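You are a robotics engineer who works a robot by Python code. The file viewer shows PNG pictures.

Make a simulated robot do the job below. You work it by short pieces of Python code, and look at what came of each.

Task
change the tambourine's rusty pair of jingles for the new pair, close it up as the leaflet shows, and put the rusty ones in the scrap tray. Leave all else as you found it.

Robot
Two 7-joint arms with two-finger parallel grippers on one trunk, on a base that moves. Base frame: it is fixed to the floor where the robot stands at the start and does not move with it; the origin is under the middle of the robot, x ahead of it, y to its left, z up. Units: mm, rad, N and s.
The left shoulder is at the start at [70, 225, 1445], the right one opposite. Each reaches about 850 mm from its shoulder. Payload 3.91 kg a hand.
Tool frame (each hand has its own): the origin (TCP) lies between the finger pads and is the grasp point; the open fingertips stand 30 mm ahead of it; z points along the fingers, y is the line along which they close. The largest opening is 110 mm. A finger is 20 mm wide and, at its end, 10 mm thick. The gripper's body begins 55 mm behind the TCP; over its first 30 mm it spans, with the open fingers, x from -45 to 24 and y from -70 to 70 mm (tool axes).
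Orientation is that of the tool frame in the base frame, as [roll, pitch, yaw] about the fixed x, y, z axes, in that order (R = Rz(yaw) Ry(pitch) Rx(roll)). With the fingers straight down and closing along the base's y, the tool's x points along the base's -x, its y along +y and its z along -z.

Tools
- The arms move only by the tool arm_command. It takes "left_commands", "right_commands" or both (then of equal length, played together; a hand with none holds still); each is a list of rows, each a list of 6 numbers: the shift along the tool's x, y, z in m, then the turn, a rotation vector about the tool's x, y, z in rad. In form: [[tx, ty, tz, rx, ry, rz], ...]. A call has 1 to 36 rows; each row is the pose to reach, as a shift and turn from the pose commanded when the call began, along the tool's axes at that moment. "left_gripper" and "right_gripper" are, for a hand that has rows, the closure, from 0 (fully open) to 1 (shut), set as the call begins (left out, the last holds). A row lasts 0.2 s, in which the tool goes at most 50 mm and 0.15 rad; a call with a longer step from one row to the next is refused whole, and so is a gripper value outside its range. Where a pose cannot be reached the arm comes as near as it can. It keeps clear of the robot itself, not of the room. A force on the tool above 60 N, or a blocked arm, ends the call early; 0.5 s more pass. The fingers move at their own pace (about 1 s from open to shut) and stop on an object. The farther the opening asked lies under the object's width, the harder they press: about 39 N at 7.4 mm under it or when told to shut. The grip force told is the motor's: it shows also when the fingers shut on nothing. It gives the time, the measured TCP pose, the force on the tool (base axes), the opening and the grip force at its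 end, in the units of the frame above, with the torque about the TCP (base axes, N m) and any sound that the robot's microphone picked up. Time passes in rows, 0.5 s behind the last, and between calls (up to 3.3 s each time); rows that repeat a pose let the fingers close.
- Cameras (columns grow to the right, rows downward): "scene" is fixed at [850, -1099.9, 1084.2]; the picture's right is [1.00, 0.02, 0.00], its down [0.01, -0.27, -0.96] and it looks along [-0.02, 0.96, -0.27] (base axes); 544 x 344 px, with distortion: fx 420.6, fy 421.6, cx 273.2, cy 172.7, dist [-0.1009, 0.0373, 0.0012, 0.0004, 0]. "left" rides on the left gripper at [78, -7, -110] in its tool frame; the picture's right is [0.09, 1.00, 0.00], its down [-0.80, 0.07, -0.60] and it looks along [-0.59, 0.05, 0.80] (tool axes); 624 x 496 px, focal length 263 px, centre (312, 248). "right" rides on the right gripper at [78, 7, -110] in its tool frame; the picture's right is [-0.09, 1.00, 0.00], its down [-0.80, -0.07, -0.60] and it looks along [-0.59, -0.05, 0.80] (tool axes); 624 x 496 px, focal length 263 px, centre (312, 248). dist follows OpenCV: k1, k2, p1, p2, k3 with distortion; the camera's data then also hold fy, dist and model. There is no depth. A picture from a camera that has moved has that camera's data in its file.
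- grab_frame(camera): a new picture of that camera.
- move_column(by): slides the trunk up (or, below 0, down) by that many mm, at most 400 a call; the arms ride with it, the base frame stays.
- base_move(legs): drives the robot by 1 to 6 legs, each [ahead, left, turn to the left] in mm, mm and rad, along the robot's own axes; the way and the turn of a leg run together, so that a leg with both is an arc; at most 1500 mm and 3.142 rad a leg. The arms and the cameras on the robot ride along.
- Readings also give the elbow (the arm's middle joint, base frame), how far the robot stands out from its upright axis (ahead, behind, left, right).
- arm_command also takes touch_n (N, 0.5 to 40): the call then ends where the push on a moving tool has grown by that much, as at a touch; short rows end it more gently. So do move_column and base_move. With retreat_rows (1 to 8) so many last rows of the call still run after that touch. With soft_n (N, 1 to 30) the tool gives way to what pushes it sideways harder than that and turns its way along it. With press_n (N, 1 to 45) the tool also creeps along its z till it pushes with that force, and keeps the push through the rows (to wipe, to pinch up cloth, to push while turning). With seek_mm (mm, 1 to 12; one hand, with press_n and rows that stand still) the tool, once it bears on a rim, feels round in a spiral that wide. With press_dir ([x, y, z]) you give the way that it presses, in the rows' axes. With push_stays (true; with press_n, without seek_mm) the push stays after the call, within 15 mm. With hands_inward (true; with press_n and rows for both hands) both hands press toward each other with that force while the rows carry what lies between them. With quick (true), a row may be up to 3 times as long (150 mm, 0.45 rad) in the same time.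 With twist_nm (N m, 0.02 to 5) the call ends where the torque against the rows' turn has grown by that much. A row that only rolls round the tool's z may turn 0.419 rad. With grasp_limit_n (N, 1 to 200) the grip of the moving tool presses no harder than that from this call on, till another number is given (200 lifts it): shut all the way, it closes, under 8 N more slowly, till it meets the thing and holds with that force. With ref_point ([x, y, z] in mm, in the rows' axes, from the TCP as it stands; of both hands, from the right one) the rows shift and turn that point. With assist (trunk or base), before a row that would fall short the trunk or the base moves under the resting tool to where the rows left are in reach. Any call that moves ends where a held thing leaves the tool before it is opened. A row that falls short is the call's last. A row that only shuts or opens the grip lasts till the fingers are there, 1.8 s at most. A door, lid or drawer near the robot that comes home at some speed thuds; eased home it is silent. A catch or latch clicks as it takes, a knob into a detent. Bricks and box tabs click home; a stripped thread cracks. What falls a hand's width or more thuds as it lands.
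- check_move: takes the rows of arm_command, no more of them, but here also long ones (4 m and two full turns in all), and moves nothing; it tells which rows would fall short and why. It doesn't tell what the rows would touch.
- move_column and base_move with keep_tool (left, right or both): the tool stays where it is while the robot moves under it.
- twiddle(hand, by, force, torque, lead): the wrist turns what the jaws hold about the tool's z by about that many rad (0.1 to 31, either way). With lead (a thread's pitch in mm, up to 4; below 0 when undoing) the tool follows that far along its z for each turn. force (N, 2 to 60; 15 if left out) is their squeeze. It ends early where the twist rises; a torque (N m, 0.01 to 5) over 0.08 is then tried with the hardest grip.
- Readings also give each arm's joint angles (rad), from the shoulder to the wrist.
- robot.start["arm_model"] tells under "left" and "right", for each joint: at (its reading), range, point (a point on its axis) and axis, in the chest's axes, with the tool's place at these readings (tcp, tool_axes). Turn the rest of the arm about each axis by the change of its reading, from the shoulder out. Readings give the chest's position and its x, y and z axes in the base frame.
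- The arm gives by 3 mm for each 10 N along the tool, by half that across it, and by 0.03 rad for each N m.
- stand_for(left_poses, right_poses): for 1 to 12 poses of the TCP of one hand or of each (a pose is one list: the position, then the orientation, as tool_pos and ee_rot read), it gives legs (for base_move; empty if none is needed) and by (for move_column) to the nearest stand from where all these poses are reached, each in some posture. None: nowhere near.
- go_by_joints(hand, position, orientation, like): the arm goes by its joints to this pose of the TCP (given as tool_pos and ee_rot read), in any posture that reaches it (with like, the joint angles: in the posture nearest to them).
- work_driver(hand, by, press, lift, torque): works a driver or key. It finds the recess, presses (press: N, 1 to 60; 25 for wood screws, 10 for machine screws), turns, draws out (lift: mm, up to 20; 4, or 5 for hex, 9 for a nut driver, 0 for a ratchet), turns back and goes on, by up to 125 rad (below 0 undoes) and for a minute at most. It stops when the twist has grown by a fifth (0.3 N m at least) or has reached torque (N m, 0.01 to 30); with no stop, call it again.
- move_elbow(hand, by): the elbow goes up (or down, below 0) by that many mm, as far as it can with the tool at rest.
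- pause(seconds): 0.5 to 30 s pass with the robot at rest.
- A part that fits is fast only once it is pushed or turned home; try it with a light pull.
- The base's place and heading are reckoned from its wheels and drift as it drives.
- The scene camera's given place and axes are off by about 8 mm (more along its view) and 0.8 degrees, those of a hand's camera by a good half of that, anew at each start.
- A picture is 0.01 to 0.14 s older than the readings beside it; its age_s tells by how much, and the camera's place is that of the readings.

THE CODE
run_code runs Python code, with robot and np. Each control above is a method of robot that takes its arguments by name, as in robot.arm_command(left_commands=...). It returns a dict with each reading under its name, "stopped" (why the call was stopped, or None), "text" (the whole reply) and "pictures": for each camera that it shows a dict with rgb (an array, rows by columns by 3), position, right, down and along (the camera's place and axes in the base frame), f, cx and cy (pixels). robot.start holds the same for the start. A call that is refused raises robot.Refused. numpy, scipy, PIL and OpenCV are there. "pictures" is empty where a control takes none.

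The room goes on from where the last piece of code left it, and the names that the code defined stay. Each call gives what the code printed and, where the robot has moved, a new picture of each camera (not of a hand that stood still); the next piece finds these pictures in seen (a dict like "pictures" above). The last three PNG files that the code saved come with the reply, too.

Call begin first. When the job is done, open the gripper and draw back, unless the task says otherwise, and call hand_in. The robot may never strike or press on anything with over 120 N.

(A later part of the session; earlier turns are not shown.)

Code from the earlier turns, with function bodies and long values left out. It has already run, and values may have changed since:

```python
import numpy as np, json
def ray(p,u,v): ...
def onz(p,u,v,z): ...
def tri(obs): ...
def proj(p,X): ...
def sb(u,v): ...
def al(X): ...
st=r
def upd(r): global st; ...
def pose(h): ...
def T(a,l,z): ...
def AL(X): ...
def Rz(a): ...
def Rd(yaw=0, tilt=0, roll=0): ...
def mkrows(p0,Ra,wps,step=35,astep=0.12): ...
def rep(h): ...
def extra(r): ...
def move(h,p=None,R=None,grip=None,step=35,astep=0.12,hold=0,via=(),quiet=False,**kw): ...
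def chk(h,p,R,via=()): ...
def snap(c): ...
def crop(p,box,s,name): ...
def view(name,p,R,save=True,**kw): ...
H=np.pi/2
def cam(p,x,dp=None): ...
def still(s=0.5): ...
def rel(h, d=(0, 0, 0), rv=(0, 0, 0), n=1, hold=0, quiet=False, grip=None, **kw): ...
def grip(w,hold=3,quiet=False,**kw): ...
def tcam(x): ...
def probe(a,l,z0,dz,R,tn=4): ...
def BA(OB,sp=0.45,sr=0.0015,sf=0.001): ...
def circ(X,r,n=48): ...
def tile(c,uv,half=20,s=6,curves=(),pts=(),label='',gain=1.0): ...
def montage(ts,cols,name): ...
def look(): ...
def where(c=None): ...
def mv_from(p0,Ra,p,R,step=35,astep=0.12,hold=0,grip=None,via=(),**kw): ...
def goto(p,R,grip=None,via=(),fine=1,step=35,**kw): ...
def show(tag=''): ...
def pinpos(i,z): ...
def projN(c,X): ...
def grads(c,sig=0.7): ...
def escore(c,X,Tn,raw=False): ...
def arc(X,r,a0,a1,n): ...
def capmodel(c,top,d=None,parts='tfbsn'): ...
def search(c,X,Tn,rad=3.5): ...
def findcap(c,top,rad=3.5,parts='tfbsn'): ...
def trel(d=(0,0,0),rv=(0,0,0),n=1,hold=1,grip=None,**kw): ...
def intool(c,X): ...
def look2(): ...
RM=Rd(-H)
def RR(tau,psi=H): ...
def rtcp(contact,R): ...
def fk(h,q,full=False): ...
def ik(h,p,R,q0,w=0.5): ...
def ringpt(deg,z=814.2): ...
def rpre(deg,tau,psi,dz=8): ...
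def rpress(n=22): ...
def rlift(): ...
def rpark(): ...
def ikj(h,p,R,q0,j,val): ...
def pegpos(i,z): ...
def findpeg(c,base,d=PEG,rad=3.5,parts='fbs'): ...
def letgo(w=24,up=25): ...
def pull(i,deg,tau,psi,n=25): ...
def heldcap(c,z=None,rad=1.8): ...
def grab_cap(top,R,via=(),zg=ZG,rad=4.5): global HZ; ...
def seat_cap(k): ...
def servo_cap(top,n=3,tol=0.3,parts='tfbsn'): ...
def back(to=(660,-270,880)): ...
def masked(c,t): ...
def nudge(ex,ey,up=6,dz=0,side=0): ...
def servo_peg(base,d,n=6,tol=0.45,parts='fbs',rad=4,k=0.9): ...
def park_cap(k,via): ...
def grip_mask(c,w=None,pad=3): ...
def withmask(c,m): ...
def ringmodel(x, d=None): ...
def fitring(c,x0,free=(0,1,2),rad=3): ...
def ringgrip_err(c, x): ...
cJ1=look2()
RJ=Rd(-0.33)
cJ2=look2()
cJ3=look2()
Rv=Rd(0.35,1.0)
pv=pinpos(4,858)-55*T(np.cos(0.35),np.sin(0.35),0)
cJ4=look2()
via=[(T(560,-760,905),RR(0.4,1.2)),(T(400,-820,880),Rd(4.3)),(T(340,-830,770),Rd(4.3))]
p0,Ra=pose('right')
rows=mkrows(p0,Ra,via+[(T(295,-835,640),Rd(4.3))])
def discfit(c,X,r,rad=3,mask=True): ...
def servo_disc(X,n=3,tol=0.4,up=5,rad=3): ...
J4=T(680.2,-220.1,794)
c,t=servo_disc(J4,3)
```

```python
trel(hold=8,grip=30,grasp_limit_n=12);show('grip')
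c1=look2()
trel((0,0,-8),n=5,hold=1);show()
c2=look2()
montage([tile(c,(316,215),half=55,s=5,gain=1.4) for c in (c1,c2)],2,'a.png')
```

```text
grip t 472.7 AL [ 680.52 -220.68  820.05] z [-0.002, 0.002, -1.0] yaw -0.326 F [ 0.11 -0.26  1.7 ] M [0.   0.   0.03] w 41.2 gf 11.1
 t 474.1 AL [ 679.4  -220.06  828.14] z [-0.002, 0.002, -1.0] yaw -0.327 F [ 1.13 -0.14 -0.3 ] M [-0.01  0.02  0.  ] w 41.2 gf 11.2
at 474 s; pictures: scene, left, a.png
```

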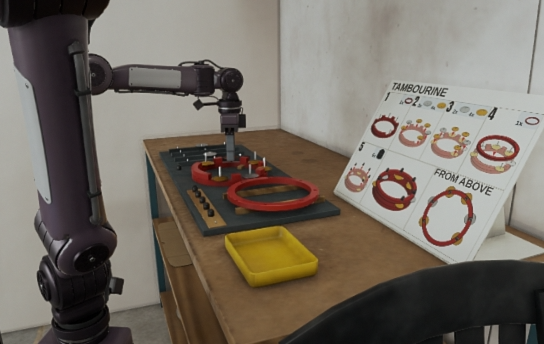

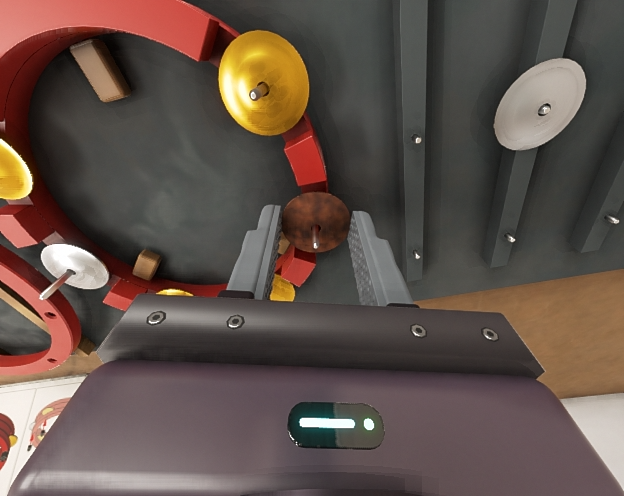

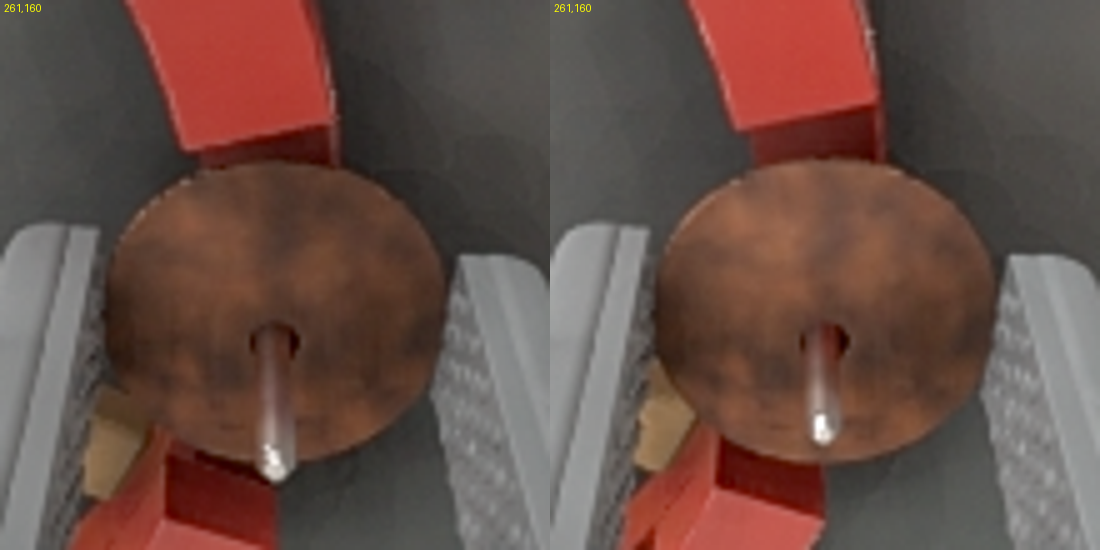

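```python
JR=[]
for dz in (14,17,14):
    trel((0,0,-dz),n=7,hold=1);still();show();JR.append(look2())
goto(T(640,-160,875),RJ,fine=0,step=20);still()
c=look2();cE=c
montage([tile(c_,(316,215),half=55,s=4,gain=1.4) for c_ in JR]+[tile(c,proj(c,pinpos(4,800)),half=55,s=4,gain=1.4)],4,'a.png')
```

```text
t 476.3 AL [ 680.53 -219.68  840.87] z [-0.001, 0.002, -1.0] yaw -0.327 F [ 0.02 -0.22 -0.1 ] M [ 0.01 -0.01 -0.03] w 41.2 gf 11.2
 t 478.5 AL [ 680.37 -220.87  857.88] z [-0.002, 0.002, -1.0] yaw -0.327 F [-0.19  0.08  0.1 ] M [-0.03  0.   -0.01] w 41.2 gf 11.1
 t 480.9 AL [ 680.39 -220.66  871.68] z [-0.003, 0.001, -1.0] yaw -0.326 F [0.1 0.5 0.8] M [ 0.02 -0.01  0.05] w 41.2 gf 10.5
at 483 s; pictures: scene, left, a.png
```

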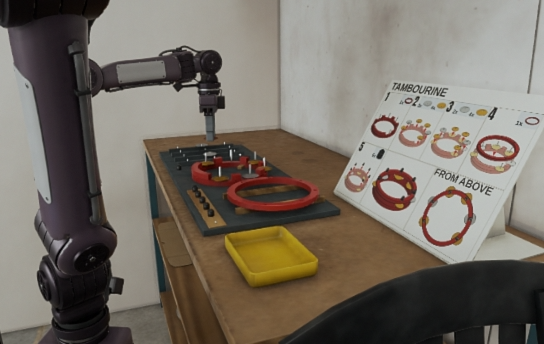

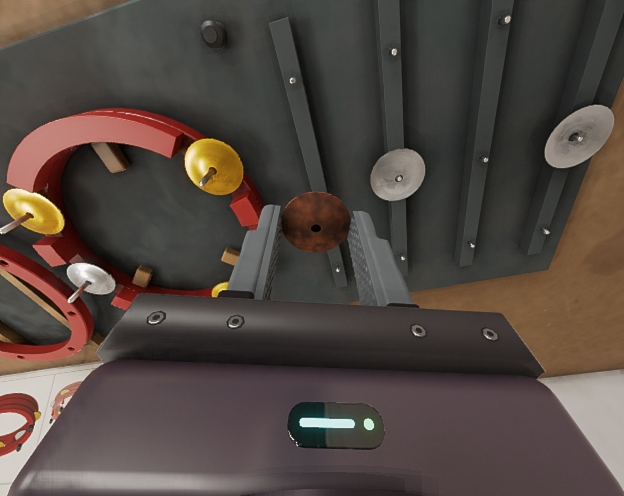

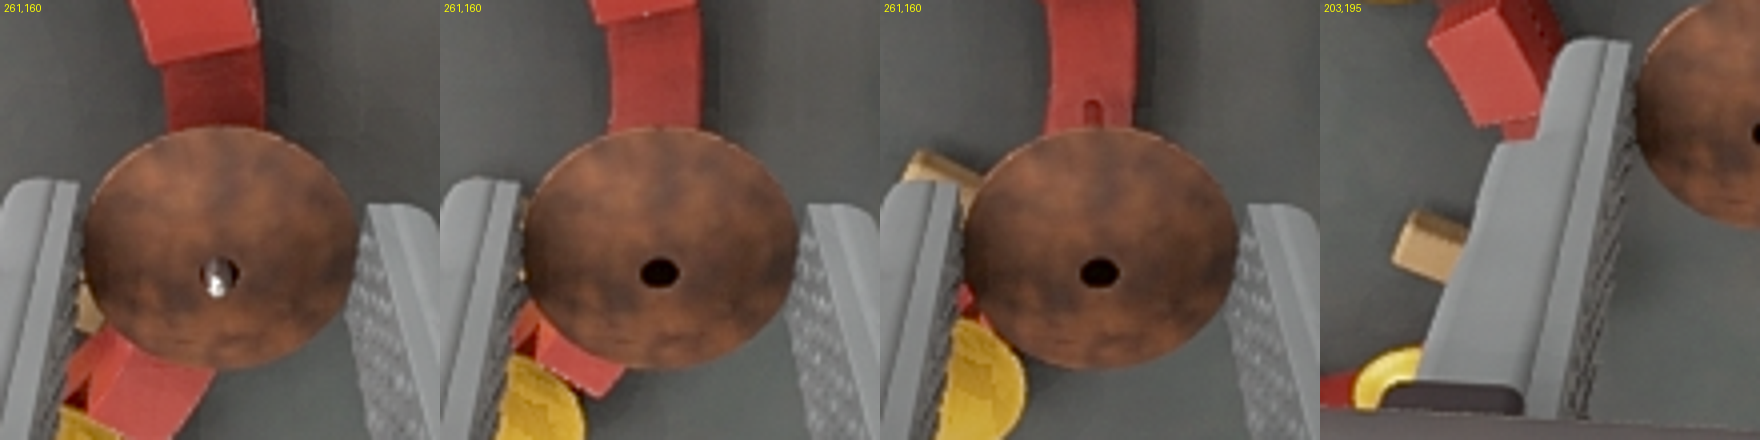

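```python
def helddisc(c,z):
    X=c['tcp']+c['R']@[0,0,z];P_,Tn=arc(X,21.0,0,2*np.pi,90);d,s=search(c,P_,Tn,2.5);return X+d,s
RP=dict(rt=1,r=1.9,ch=1.0,h=8.0)
r2n=T(568.1,-93.1,786.5)
goto(r2n+[0,0,835-786.5]-RJ[:,0]*22,RJ,via=[(T(590,-100,870),RJ)],fine=0,step=20);still();show()
c=look2();t,s0=helddisc(c,25.7);print(intool(c,t),s0)
for h in (6,7,8,9,10):
    print(h,[(round(findpeg(c,b,dict(RP,h=h))[1],3)) for b in (r2n,T(567.3,-155.1,786.5),T(569,-30.6,786.5))])
pg,s=findpeg(c,r2n,RP);print(AL(pg),intool(c,pg)-intool(c,t))
montage([tile(c,(316,200),half=55,s=6,gain=1.4,curves=[circ(t,21,60),capmodel(c,pg,RP,'fbs')[0][::4]]),tile(c,proj(c,pg),half=15,s=22,gain=1.4,curves=[capmodel(c,pg,RP,'fbs')[0][::2]])],2,'a.png')
```

```text
t 485.1 AL [ 588.57 -101.08  835.88] z [0.001, -0.0, -1.0] yaw -0.332 F [ 0.84  0.2  -0.5 ] M [-0.01  0.02  0.04] w 41.2 gf 10.7
[ 0.88  0.35 25.7 ] 0.29644100489587916
6 [np.float64(0.294), np.float64(0.323), np.float64(0.33)]
7 [np.float64(0.28), np.float64(0.331), np.float64(0.316)]
8 [np.float64(0.268), np.float64(0.315), np.float64(0.298)]
9 [np.float64(0.263), np.float64(0.282), np.float64(0.29)]
10 [np.float64(0.263), np.float64(0.266), np.float64(0.278)]
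[569.94 -93.37 794.5 ] [18.09  0.89 15.68]
at 485 s; pictures: scene, left, a.png
```

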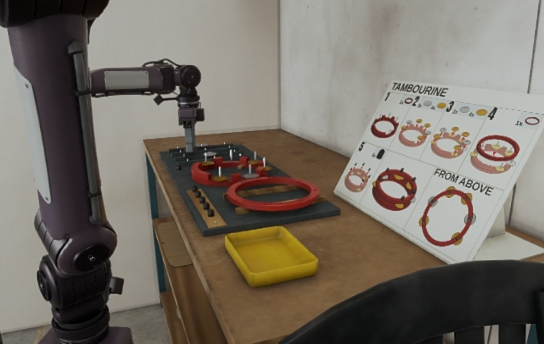

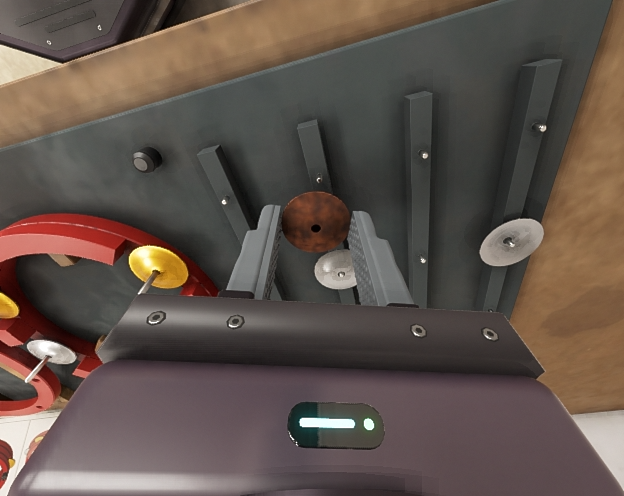

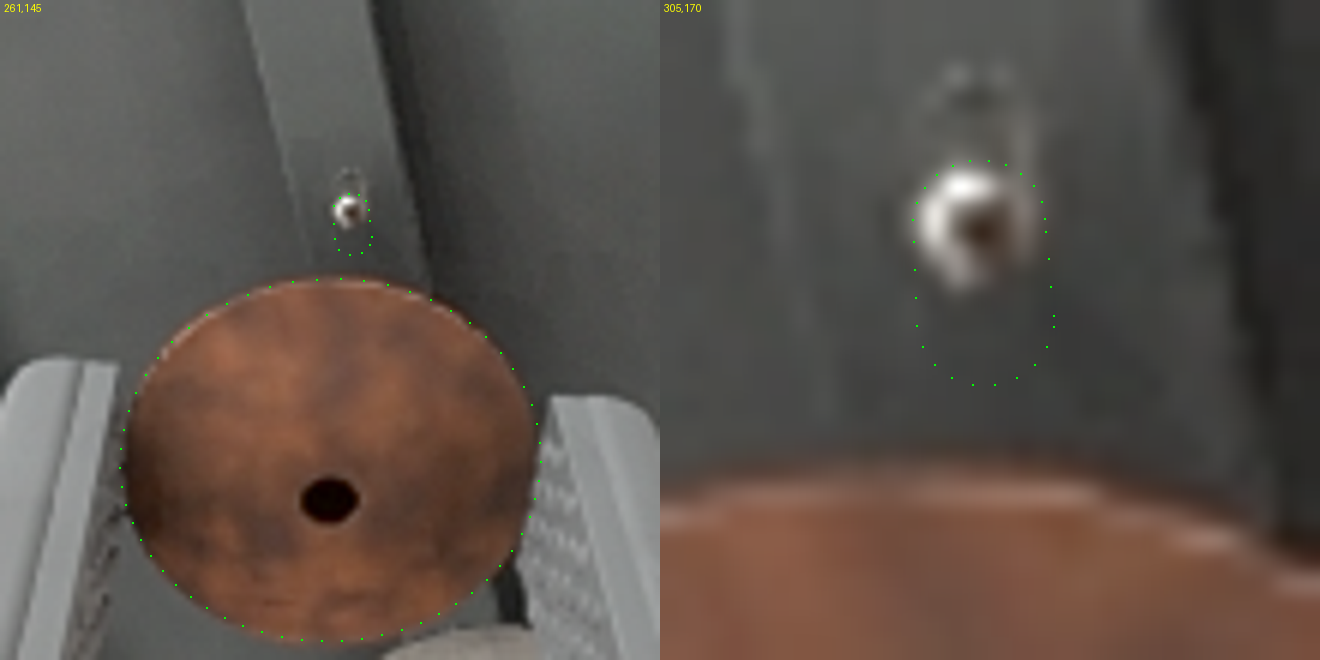

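```python
pg=onz(c,319.3,180.1,793.2);e=intool(c,pg)-intool(c,t);print(AL(pg),e)
trel((e[0],e[1],0),n=2);trel((0,0,c['tcp'][2]-828),n=2);still();show()
trel((0,0,14),n=18,hold=0,touch_n=3);show('down')
c=look2();tile(c,(316,205),half=55,s=6,gain=1.4).save('a.png')
```

```text
[567.2  -93.01 793.2 ] [20.8   0.33 16.98]
 t 487.2 AL [570.63 -94.02 826.97] z [0.001, -0.001, -1.0] yaw -0.332 F [ 0.59 -0.67  0.4 ] M [-0.02 -0.01 -0.02] w 41.2 gf 11.4
  > stopped in row 13 (left hand): the force on the tool changed by as much as was asked; the commanded pose now lies on the row's line, as far along as the tool got
down t 490.4 AL [570.08 -93.17 818.32] z [0.002, -0.001, -1.0] yaw -0.333 F [ 0.38 -1.45  0.5 ] M [0.01 0.03 0.  ] w 41.3 gf 11.0
at 490 s; pictures: scene, left, a.png
```

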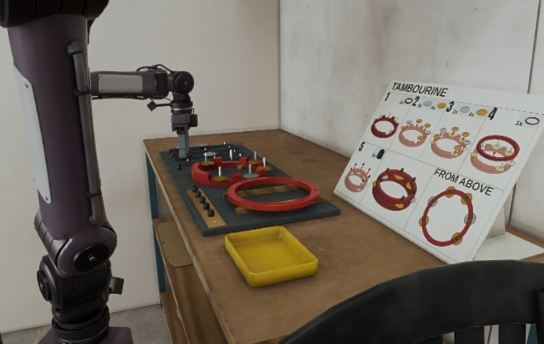

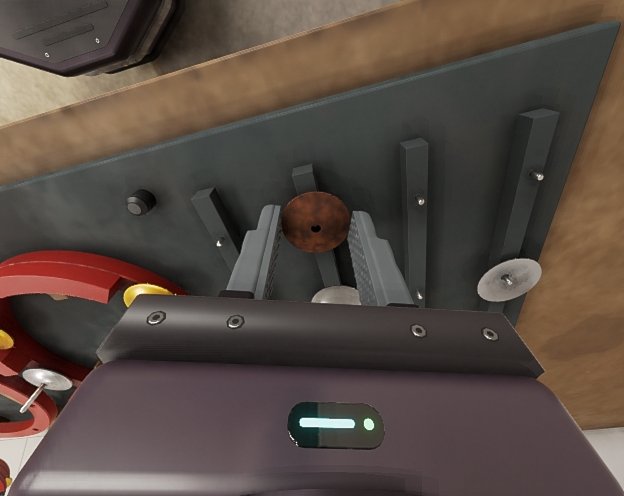

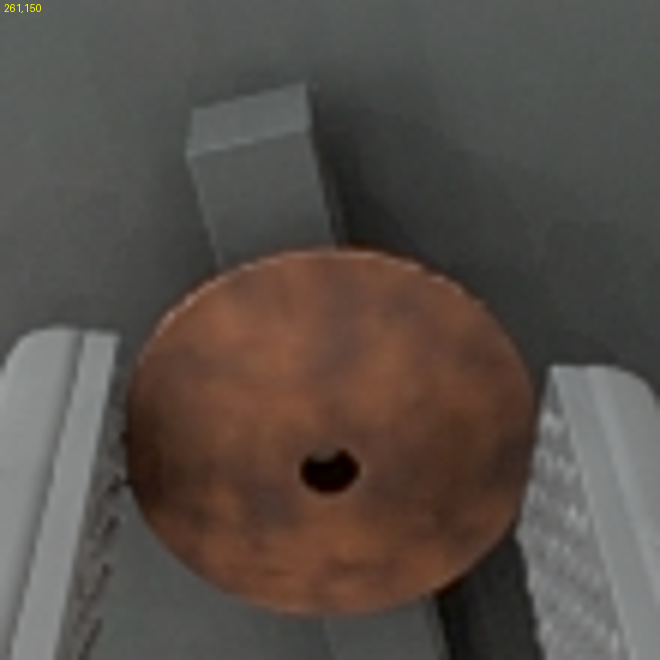

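```python
trel(hold=5,grip=54);trel((0,0,-35),n=4);still()
c=look2();t1=tile(c,proj(c,r2n+[0,0,6]),half=50,s=5,gain=1.4)
print(AL(discfit(c,r2n+[0,0,5.7],21)[0]))
N1=T(649.9,29.8,791.7)
chk('left',N1+[0,0,24],RJ,via=[(N1+[0,0,65],RJ)])
goto(N1+[0,0,65],RJ,fine=0);still();show()
c=look2();cN1=c;t,s=discfit(c,N1,21);print(AL(t),s)
t2=tile(c,proj(c,t),half=50,s=5,gain=1.0,curves=[circ(t,21,60)])
ts=[t1,t2]+[tile(cJ4,uv,half=50,s=5) for uv in [(482,162),(565,188)]]
montage(ts,2,'a.png')
```

```text
[568.98 -94.38 792.2 ]
every row is in reach
 t 496.5 AL [647.28  27.84 856.79] z [-0.001, -0.001, -1.0] yaw -0.333 F [ 0.41 -0.06  0.4 ] M [ 0.02  0.   -0.01] w 54.1 gf 0.0
[649.37  30.23 791.7 ] 0.4728729476477694
at 497 s; pictures: scene, left, a.png
```

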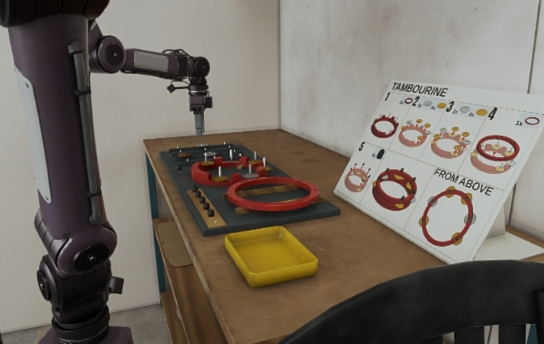

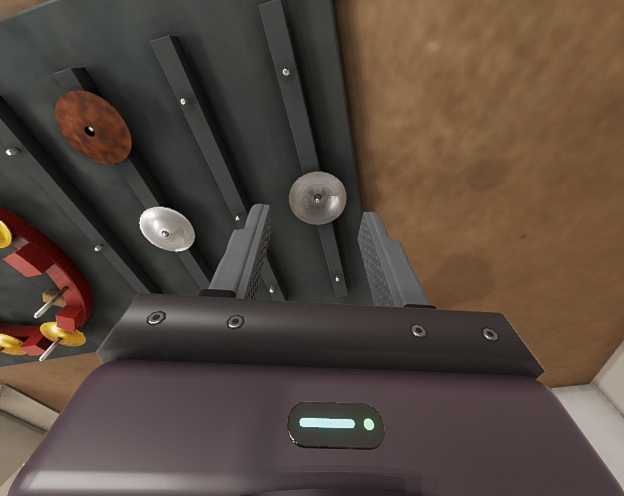

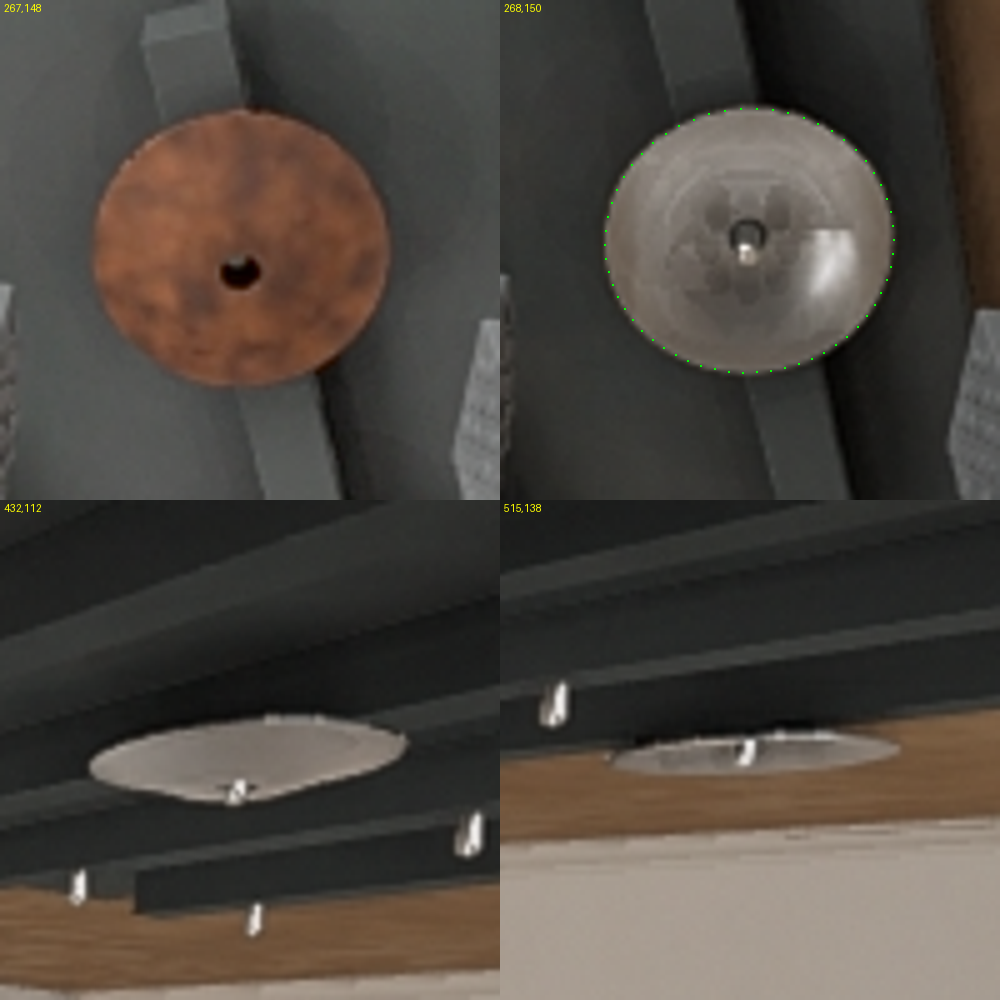

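```python
def grab_disc(X):
    c,t=servo_disc(X,2,0.6)
    trel((0,0,c['tcp'][2]-X[2]-25.3),n=8,touch_n=4,hold=0);still();show()
    c,t=servo_disc(X,3,0.6)
    z1=intool(c,t)[2]
    trel(hold=8,grip=30,grasp_limit_n=12);show('grip')
    hz=(z1+where()[0][2]-X[2])/2
    assert 40<st['left_width']<43
    c1=look2()
    trel((0,0,-10),n=5,hold=0);trel((0,0,-45),n=3);still()
    c=look2();t,s=helddisc(c,hz);print('held',intool(c,t),s)
    return hz,[tile(c1,(316,215),half=50,s=5),tile(c,(316,215),half=50,s=5,curves=[circ(t,21,60)])]
hz,ts=grab_disc(N1)
goto(pinpos(4,872)-RJ[:,0]*25,RJ,via=[(T(660,-60,875),RJ)],fine=0,step=25);still();show()
c=look2();t,s=helddisc(c,hz);print(intool(c,t),s)
ts.append(tile(c,(316,200),half=50,s=5,gain=1.3,pts=[pinpos(4,823.5),pinpos(4,788.5)]))
montage(ts,3,'a.png')
```

```text
disc in tool [-2.27  2.51 65.09] score 0.474 at [649.37  30.23 791.7 ]
  disc in tool [ 0.25  0.41 64.89] score 0.459 at [648.81  30.03 791.7 ]
 t 500.4 AL [649.48  29.34 817.04] z [0.003, -0.001, -1.0] yaw -0.327 F [0.14 0.59 0.5 ] M [ 0.04  0.01 -0.01] w 54.1 gf 0.0
  disc in tool [ 0.55  0.03 25.34] score 0.497 at [648.9   29.61 791.7 ]
grip t 503.3 AL [648.76  29.71 816.46] z [0.005, -0.001, -1.0] yaw -0.326 F [-0.13  0.48  0.5 ] M [ 0.    0.   -0.02] w 41.0 gf 10.6
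held [ 0.47  0.43 25.04] 0.33967524051381354
 t 510.2 AL [ 701.91 -228.54  871.49] z [0.003, -0.005, -1.0] yaw -0.336 F [ 0.37 -0.69 -0.6 ] M [-0.02  0.01  0.01] w 41.0 gf 10.6
[ 0.53  0.43 25.04] 0.3725828146389206
at 510 s; pictures: scene, left, a.png
```

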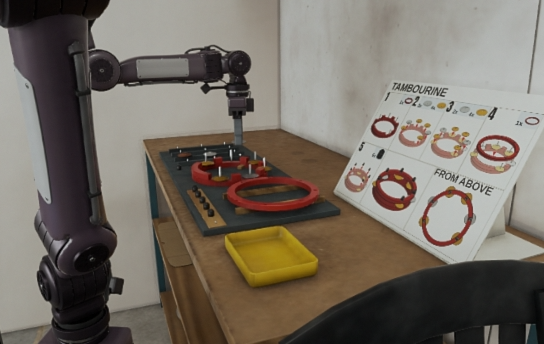

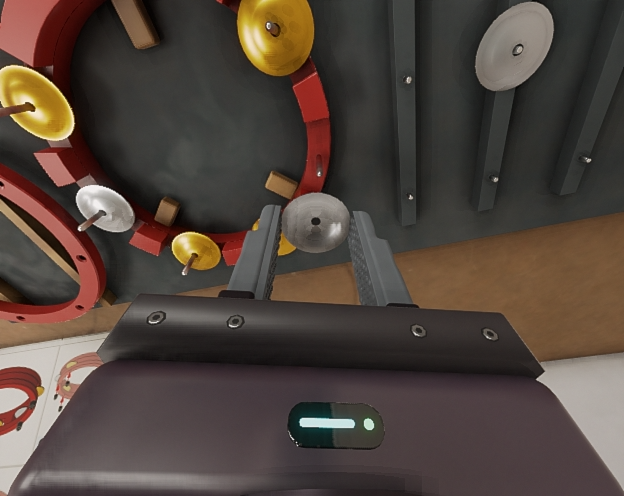

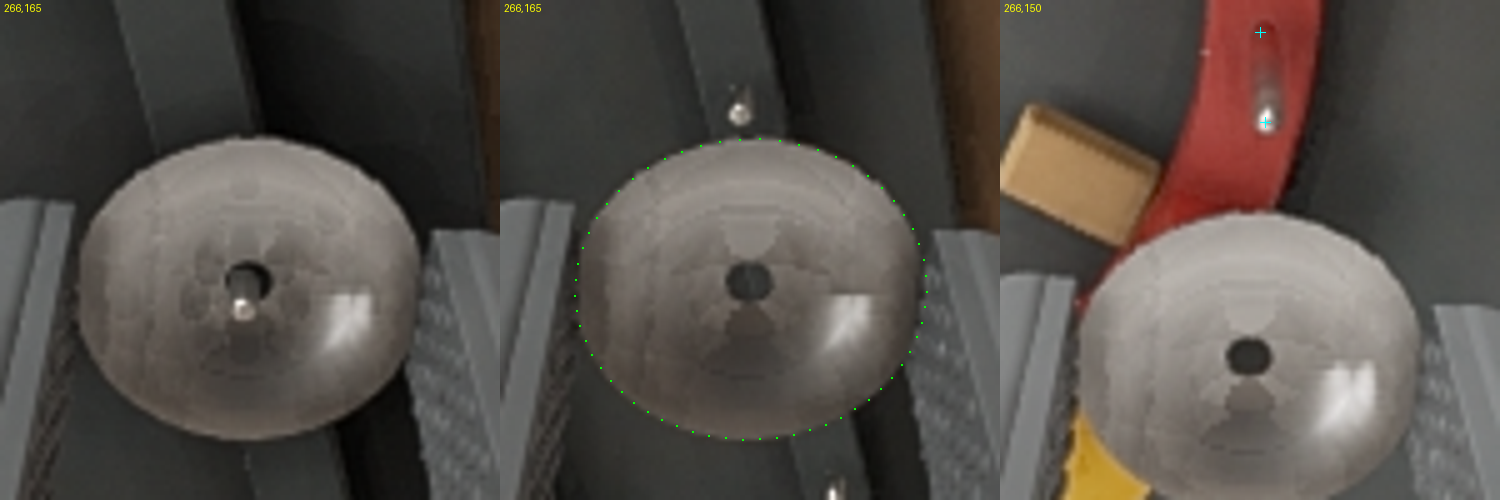

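```python
pg=onz(c,319.3,174.6,823.5);e=intool(c,pg)-intool(c,t);print(AL(pg),e)
p4=pg.copy()
trel((e[0],e[1],0),n=2);trel((0,0,c['tcp'][2]-856),n=3);still();show()
c=look2();t,s=helddisc(c,hz)
tile(c,(316,220),half=20,s=18,gain=1.3,pts=[t*[1,1,0]+[0,0,823.5]]).save('a.png')
```

```text
[ 679.83 -219.99  823.5 ] [22.6   0.23 22.84]
 t 512.5 AL [ 681.05 -221.06  857.18] z [0.001, -0.005, -1.0] yaw -0.336 F [ 0.51  0.44 -0.5 ] M [-0.03 -0.02  0.01] w 41.0 gf 10.6
at 513 s; pictures: scene, left, a.png
```

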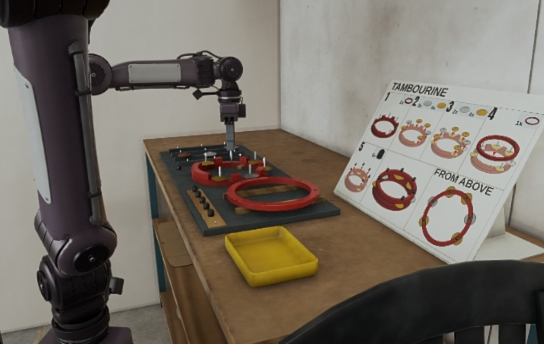

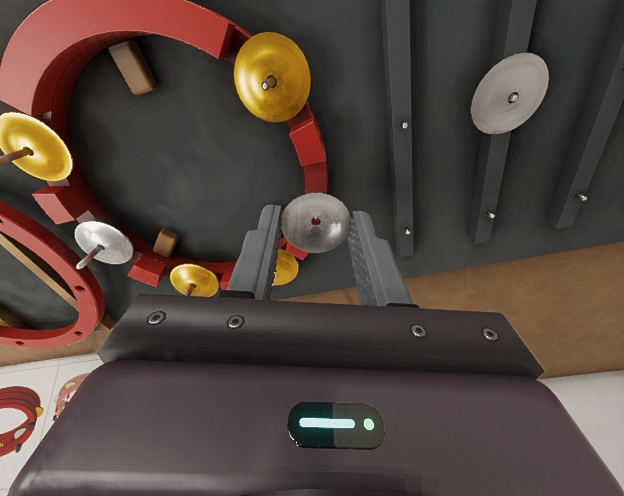

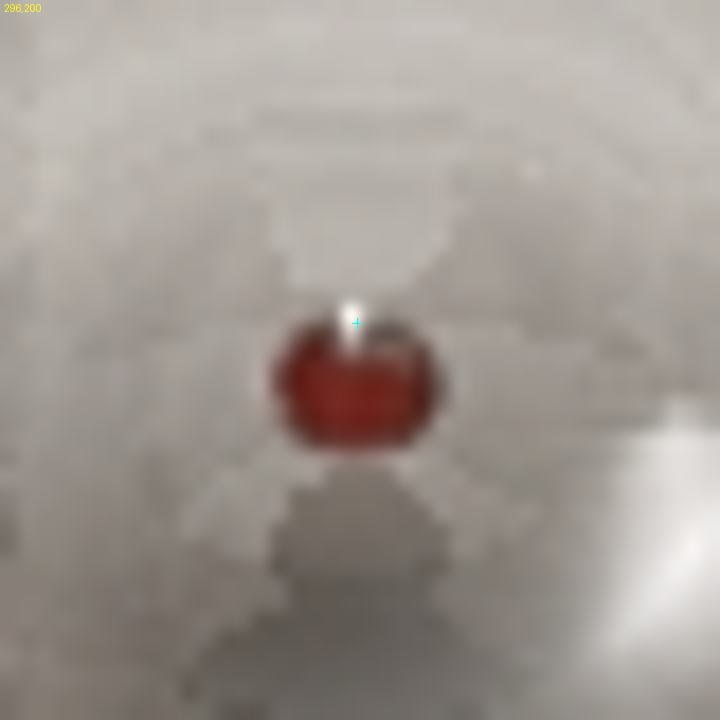

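```python
trel((0,0.4,2),n=2,hold=0)
trel((0,0,10),n=12,hold=0,touch_n=2.5);show()
c=look2();t1=tile(c,(316,220),half=40,s=6,gain=1.2)
if st['stopped'] is None:
    trel((0,0,20),n=10,hold=0,touch_n=3);show()
    if st['stopped'] is None:
        trel((0,0,10),n=14,hold=0,touch_n=3);show()
c=look2();montage([t1,tile(c,(316,220),half=40,s=6,gain=1.2)],2,'a.png')
```

```text
t 516.0 AL [ 680.74 -219.83  843.7 ] z [0.003, -0.005, -1.0] yaw -0.336 F [-0.48  0.41  0.4 ] M [0.03 0.01 0.01] w 41.0 gf 10.5
 t 518.4 AL [ 680.9  -220.08  823.54] z [0.003, -0.005, -1.0] yaw -0.336 F [-0.88 -0.29 -0.4 ] M [ 0.01 -0.01  0.03] w 41.0 gf 10.6
  > stopped in row 11 (left hand): the force on the tool changed by as much as was asked; the commanded pose now lies on the row's line, as far along as the tool got
 t 521.1 AL [ 681.07 -220.92  818.81] z [0.003, -0.005, -1.0] yaw -0.335 F [ 0.08  0.19 -0.4 ] M [ 0.02 -0.01 -0.03] w 41.0 gf 10.9
at 521 s; pictures: scene, left, a.png
```

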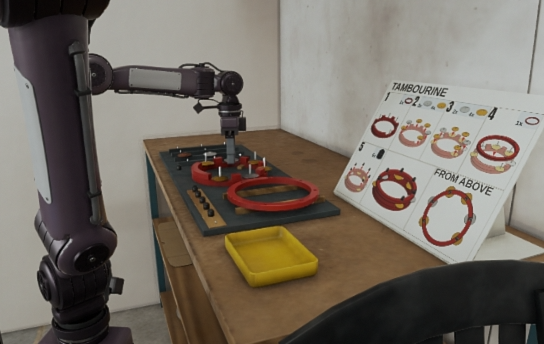

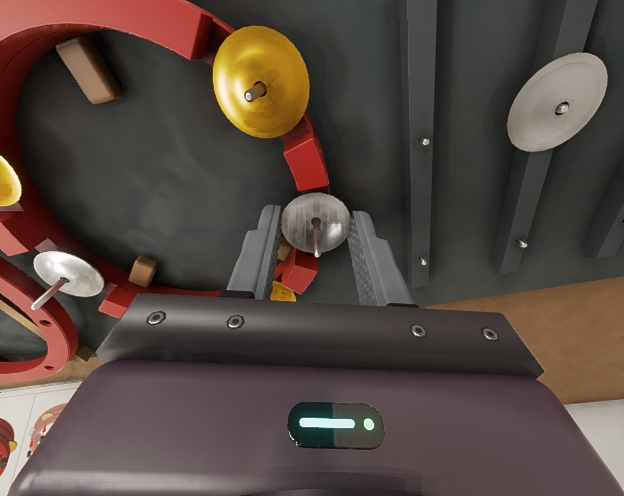

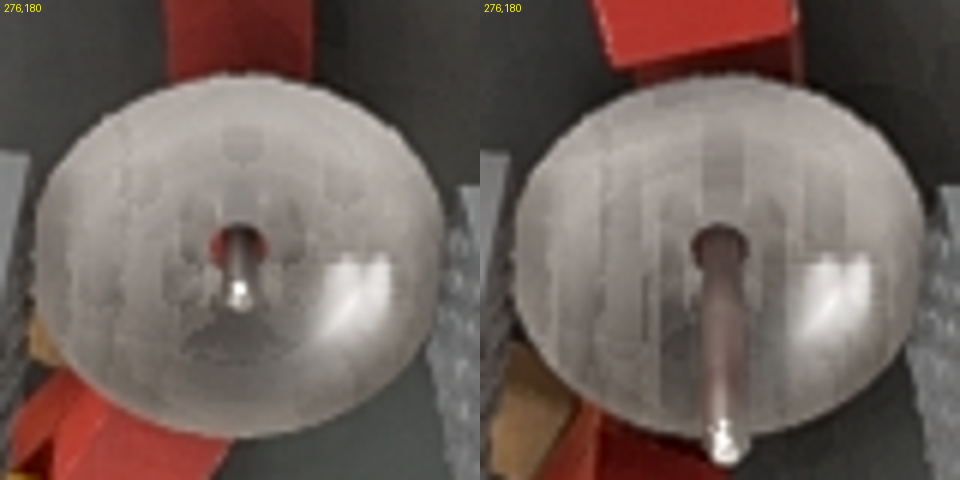

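```python
trel(hold=5,grip=54);trel((0,0,-55),n=5)
N2=T(648.1,-93.9,787.2)
goto(N2+[0,0,65],RJ,via=[(T(660,-130,872),RJ)],fine=0);still()
hz,ts=grab_disc(N2)
goto(p4*[1,1,0]+[0,0,872]-RJ[:,0]*25,RJ,via=[(T(660,-120,875),RJ)],fine=0,step=25);still();show()
c=look2();t,s=helddisc(c,hz);print(intool(c,t),s)
ts.append(tile(c,(316,200),half=50,s=5,gain=1.3,pts=[p4]))
montage(ts,3,'a.png')
tile(c,proj(c,p4),half=12,s=20,pts=[p4]).save('b.png')
```

```text
disc in tool [-3.06 -1.68 65.05] score 0.487 at [647.05 -93.04 787.2 ]
  disc in tool [-0.08 -0.13 65.3 ] score 0.476 at [649.42 -93.2  787.2 ]
 t 530.2 AL [648.45 -94.59 812.  ] z [0.001, 0.004, -1.0] yaw -0.324 F [-0.02  0.22 -0.3 ] M [ 0.03 -0.    0.  ] w 54.1 gf 0.0
  disc in tool [-0.06  0.29 24.8 ] score 0.479 at [648.49 -94.27 787.2 ]
grip t 533.2 AL [648.64 -93.99 812.34] z [-0.004, 0.006, -1.0] yaw -0.325 F [0.35 0.07 1.5 ] M [-0.02 -0.    0.01] w 40.7 gf 11.0
held [ 0.38  0.32 24.97] 0.34050377225224393
 t 538.4 AL [ 701.2  -227.66  872.22] z [0.004, 0.002, -1.0] yaw -0.333 F [-0.37  0.69  0.3 ] M [0. 0. 0.] w 40.7 gf 10.6
[ 0.38  0.47 24.97] 0.35076930122518823
at 538 s; pictures: scene, left, a.png, b.png
```

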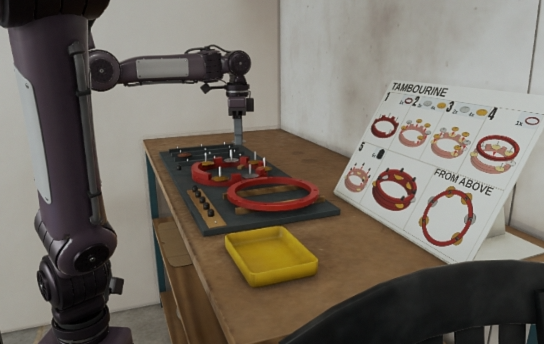

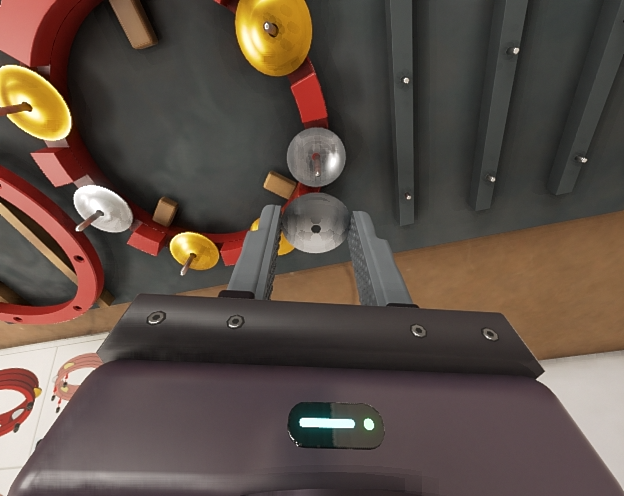

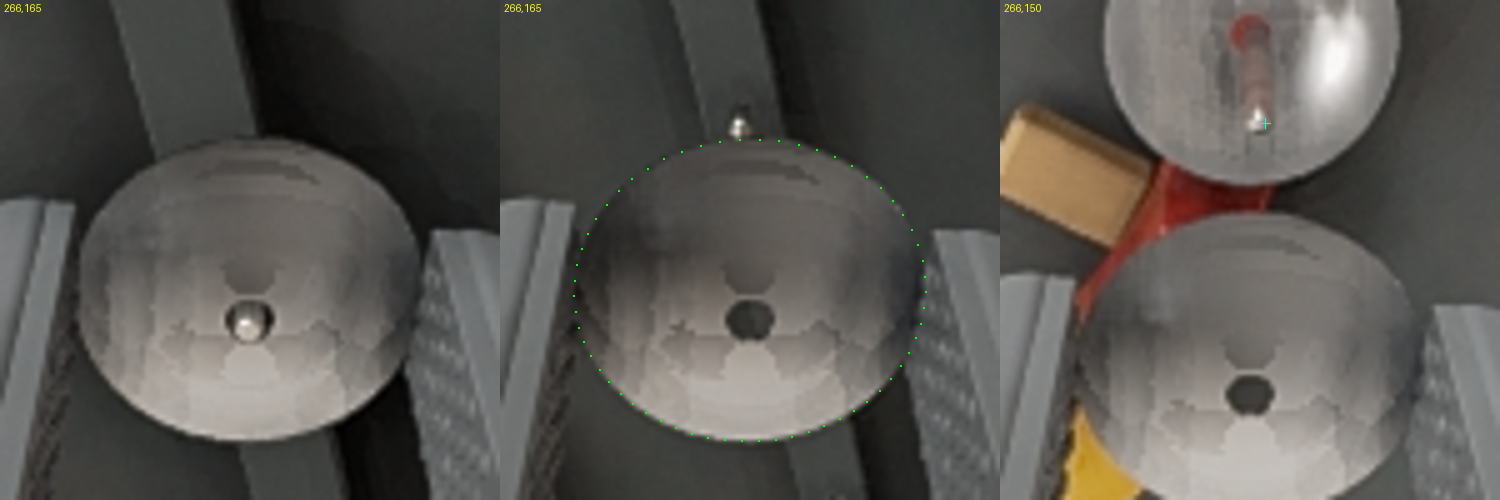

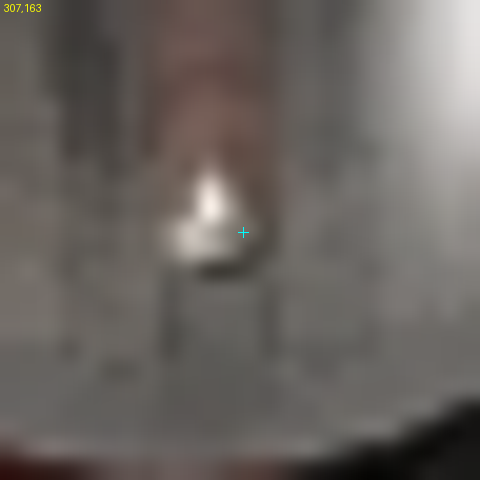

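```python
pg=onz(c,317.9,174.8,823.5);e=intool(c,pg)-intool(c,t);print(AL(pg),e)
trel((e[0],e[1],0),n=2);trel((0,0,c['tcp'][2]-846.5),n=4);still();show()
c=look2();t,s=helddisc(c,hz)
tile(c,(316,226),half=20,s=18,gain=1.3,pts=[t*[1,1,0]+[0,0,823.5]]).save('a.png')
```

```text
[ 679.72 -220.79  823.5 ] [22.27 -0.62 23.67]
 t 540.7 AL [ 680.34 -221.72  846.99] z [0.003, 0.003, -1.0] yaw -0.332 F [-0.14 -0.59  0.1 ] M [ 0.02 -0.01  0.02] w 40.7 gf 10.7
at 541 s; pictures: scene, left, a.png
```

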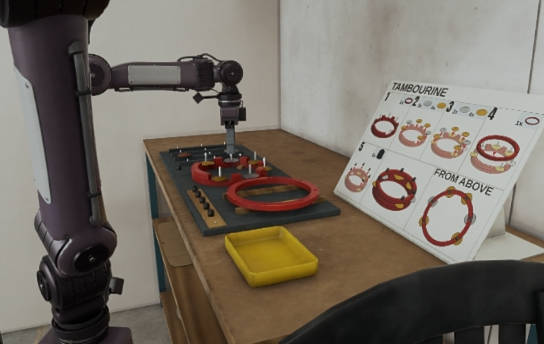

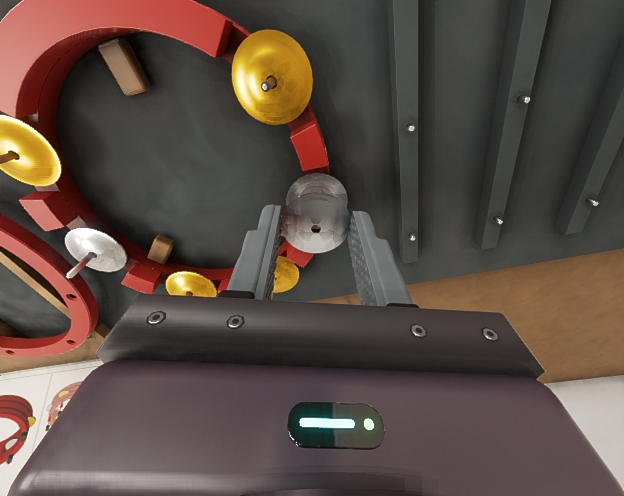

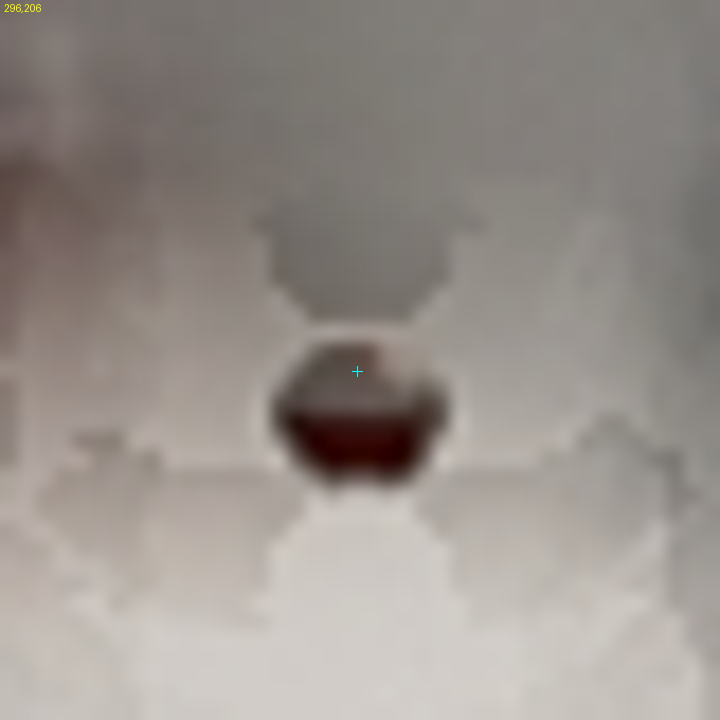

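```python
nudge(0.5,1.5,up=5,dz=1);show()
c=look2();t,s=helddisc(c,hz)
tile(c,(316,226),half=20,s=14,gain=1.3,pts=[t*[1,1,0]+[0,0,823.5]]).save('a.png')
```

```text
t 542.1 AL [ 681.53 -220.97  846.38] z [0.003, 0.002, -1.0] yaw -0.332 F [-0.85  0.56 -1.  ] M [-0.   -0.01 -0.01] w 40.7 gf 11.6
at 542 s; pictures: scene, a.png
```

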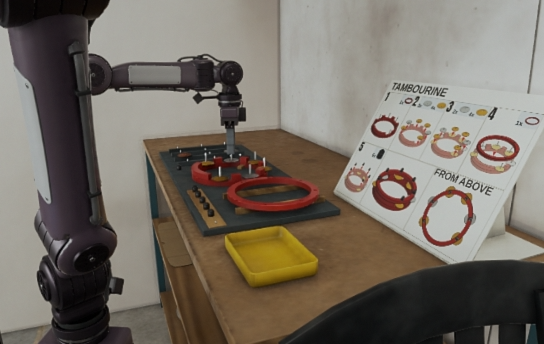

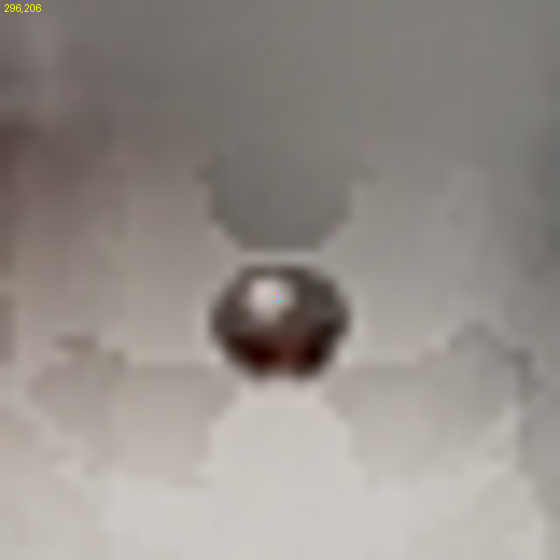

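```python
trel((0,0,10),n=12,hold=0,touch_n=2.5);show()
c=look2();ts=[tile(c,(316,220),half=40,s=6,gain=1.2)]
assert st['stopped'] is None
trel((0,0,where()[0][2]-825.3),n=12,hold=1,touch_n=2.5);show()
c=look2();ts.append(tile(c,(316,220),half=40,s=6,gain=1.2))
trel(hold=5,grip=54);still()
c=look2();ts.append(tile(c,(316,220),half=40,s=6,gain=1.2))
trel((0,0,-50),n=5)
montage(ts,3,'a.png')
Rv=Rd(0.0,1.0)
pv=pinpos(4,858)-55*T(1,0,0)
goto(pv,Rv,via=[(T(665,-225,878),Rd(0,0.4))],fine=0,grip=90);still();show()
c=look2();cJ5=c
montage([tile(c,proj(c,pinpos(i,800)),half=40,s=6,gain=1.3,curves=[circ(pinpos(i,794),21,40)]) for i in (4,3)],2,'b.png')
```

```text
t 544.9 AL [ 680.59 -220.2   836.52] z [0.003, 0.002, -1.0] yaw -0.333 F [0.45 0.03 0.  ] M [ 0.01 -0.02  0.  ] w 40.7 gf 10.9
 t 547.7 AL [ 680.41 -219.87  823.97] z [0.003, 0.002, -1.0] yaw -0.332 F [ 0.04  0.09 -0.3 ] M [-0.01  0.01  0.01] w 40.7 gf 11.2
 t 554.0 AL [ 625.29 -218.81  857.29] z [0.84, 0.005, -0.542] yaw 0.005 F [-0.02  0.22  0.2 ] M [ 0.01 -0.    0.01] w 89.6 gf 0.0
at 554 s; pictures: scene, left, a.png, b.png
```

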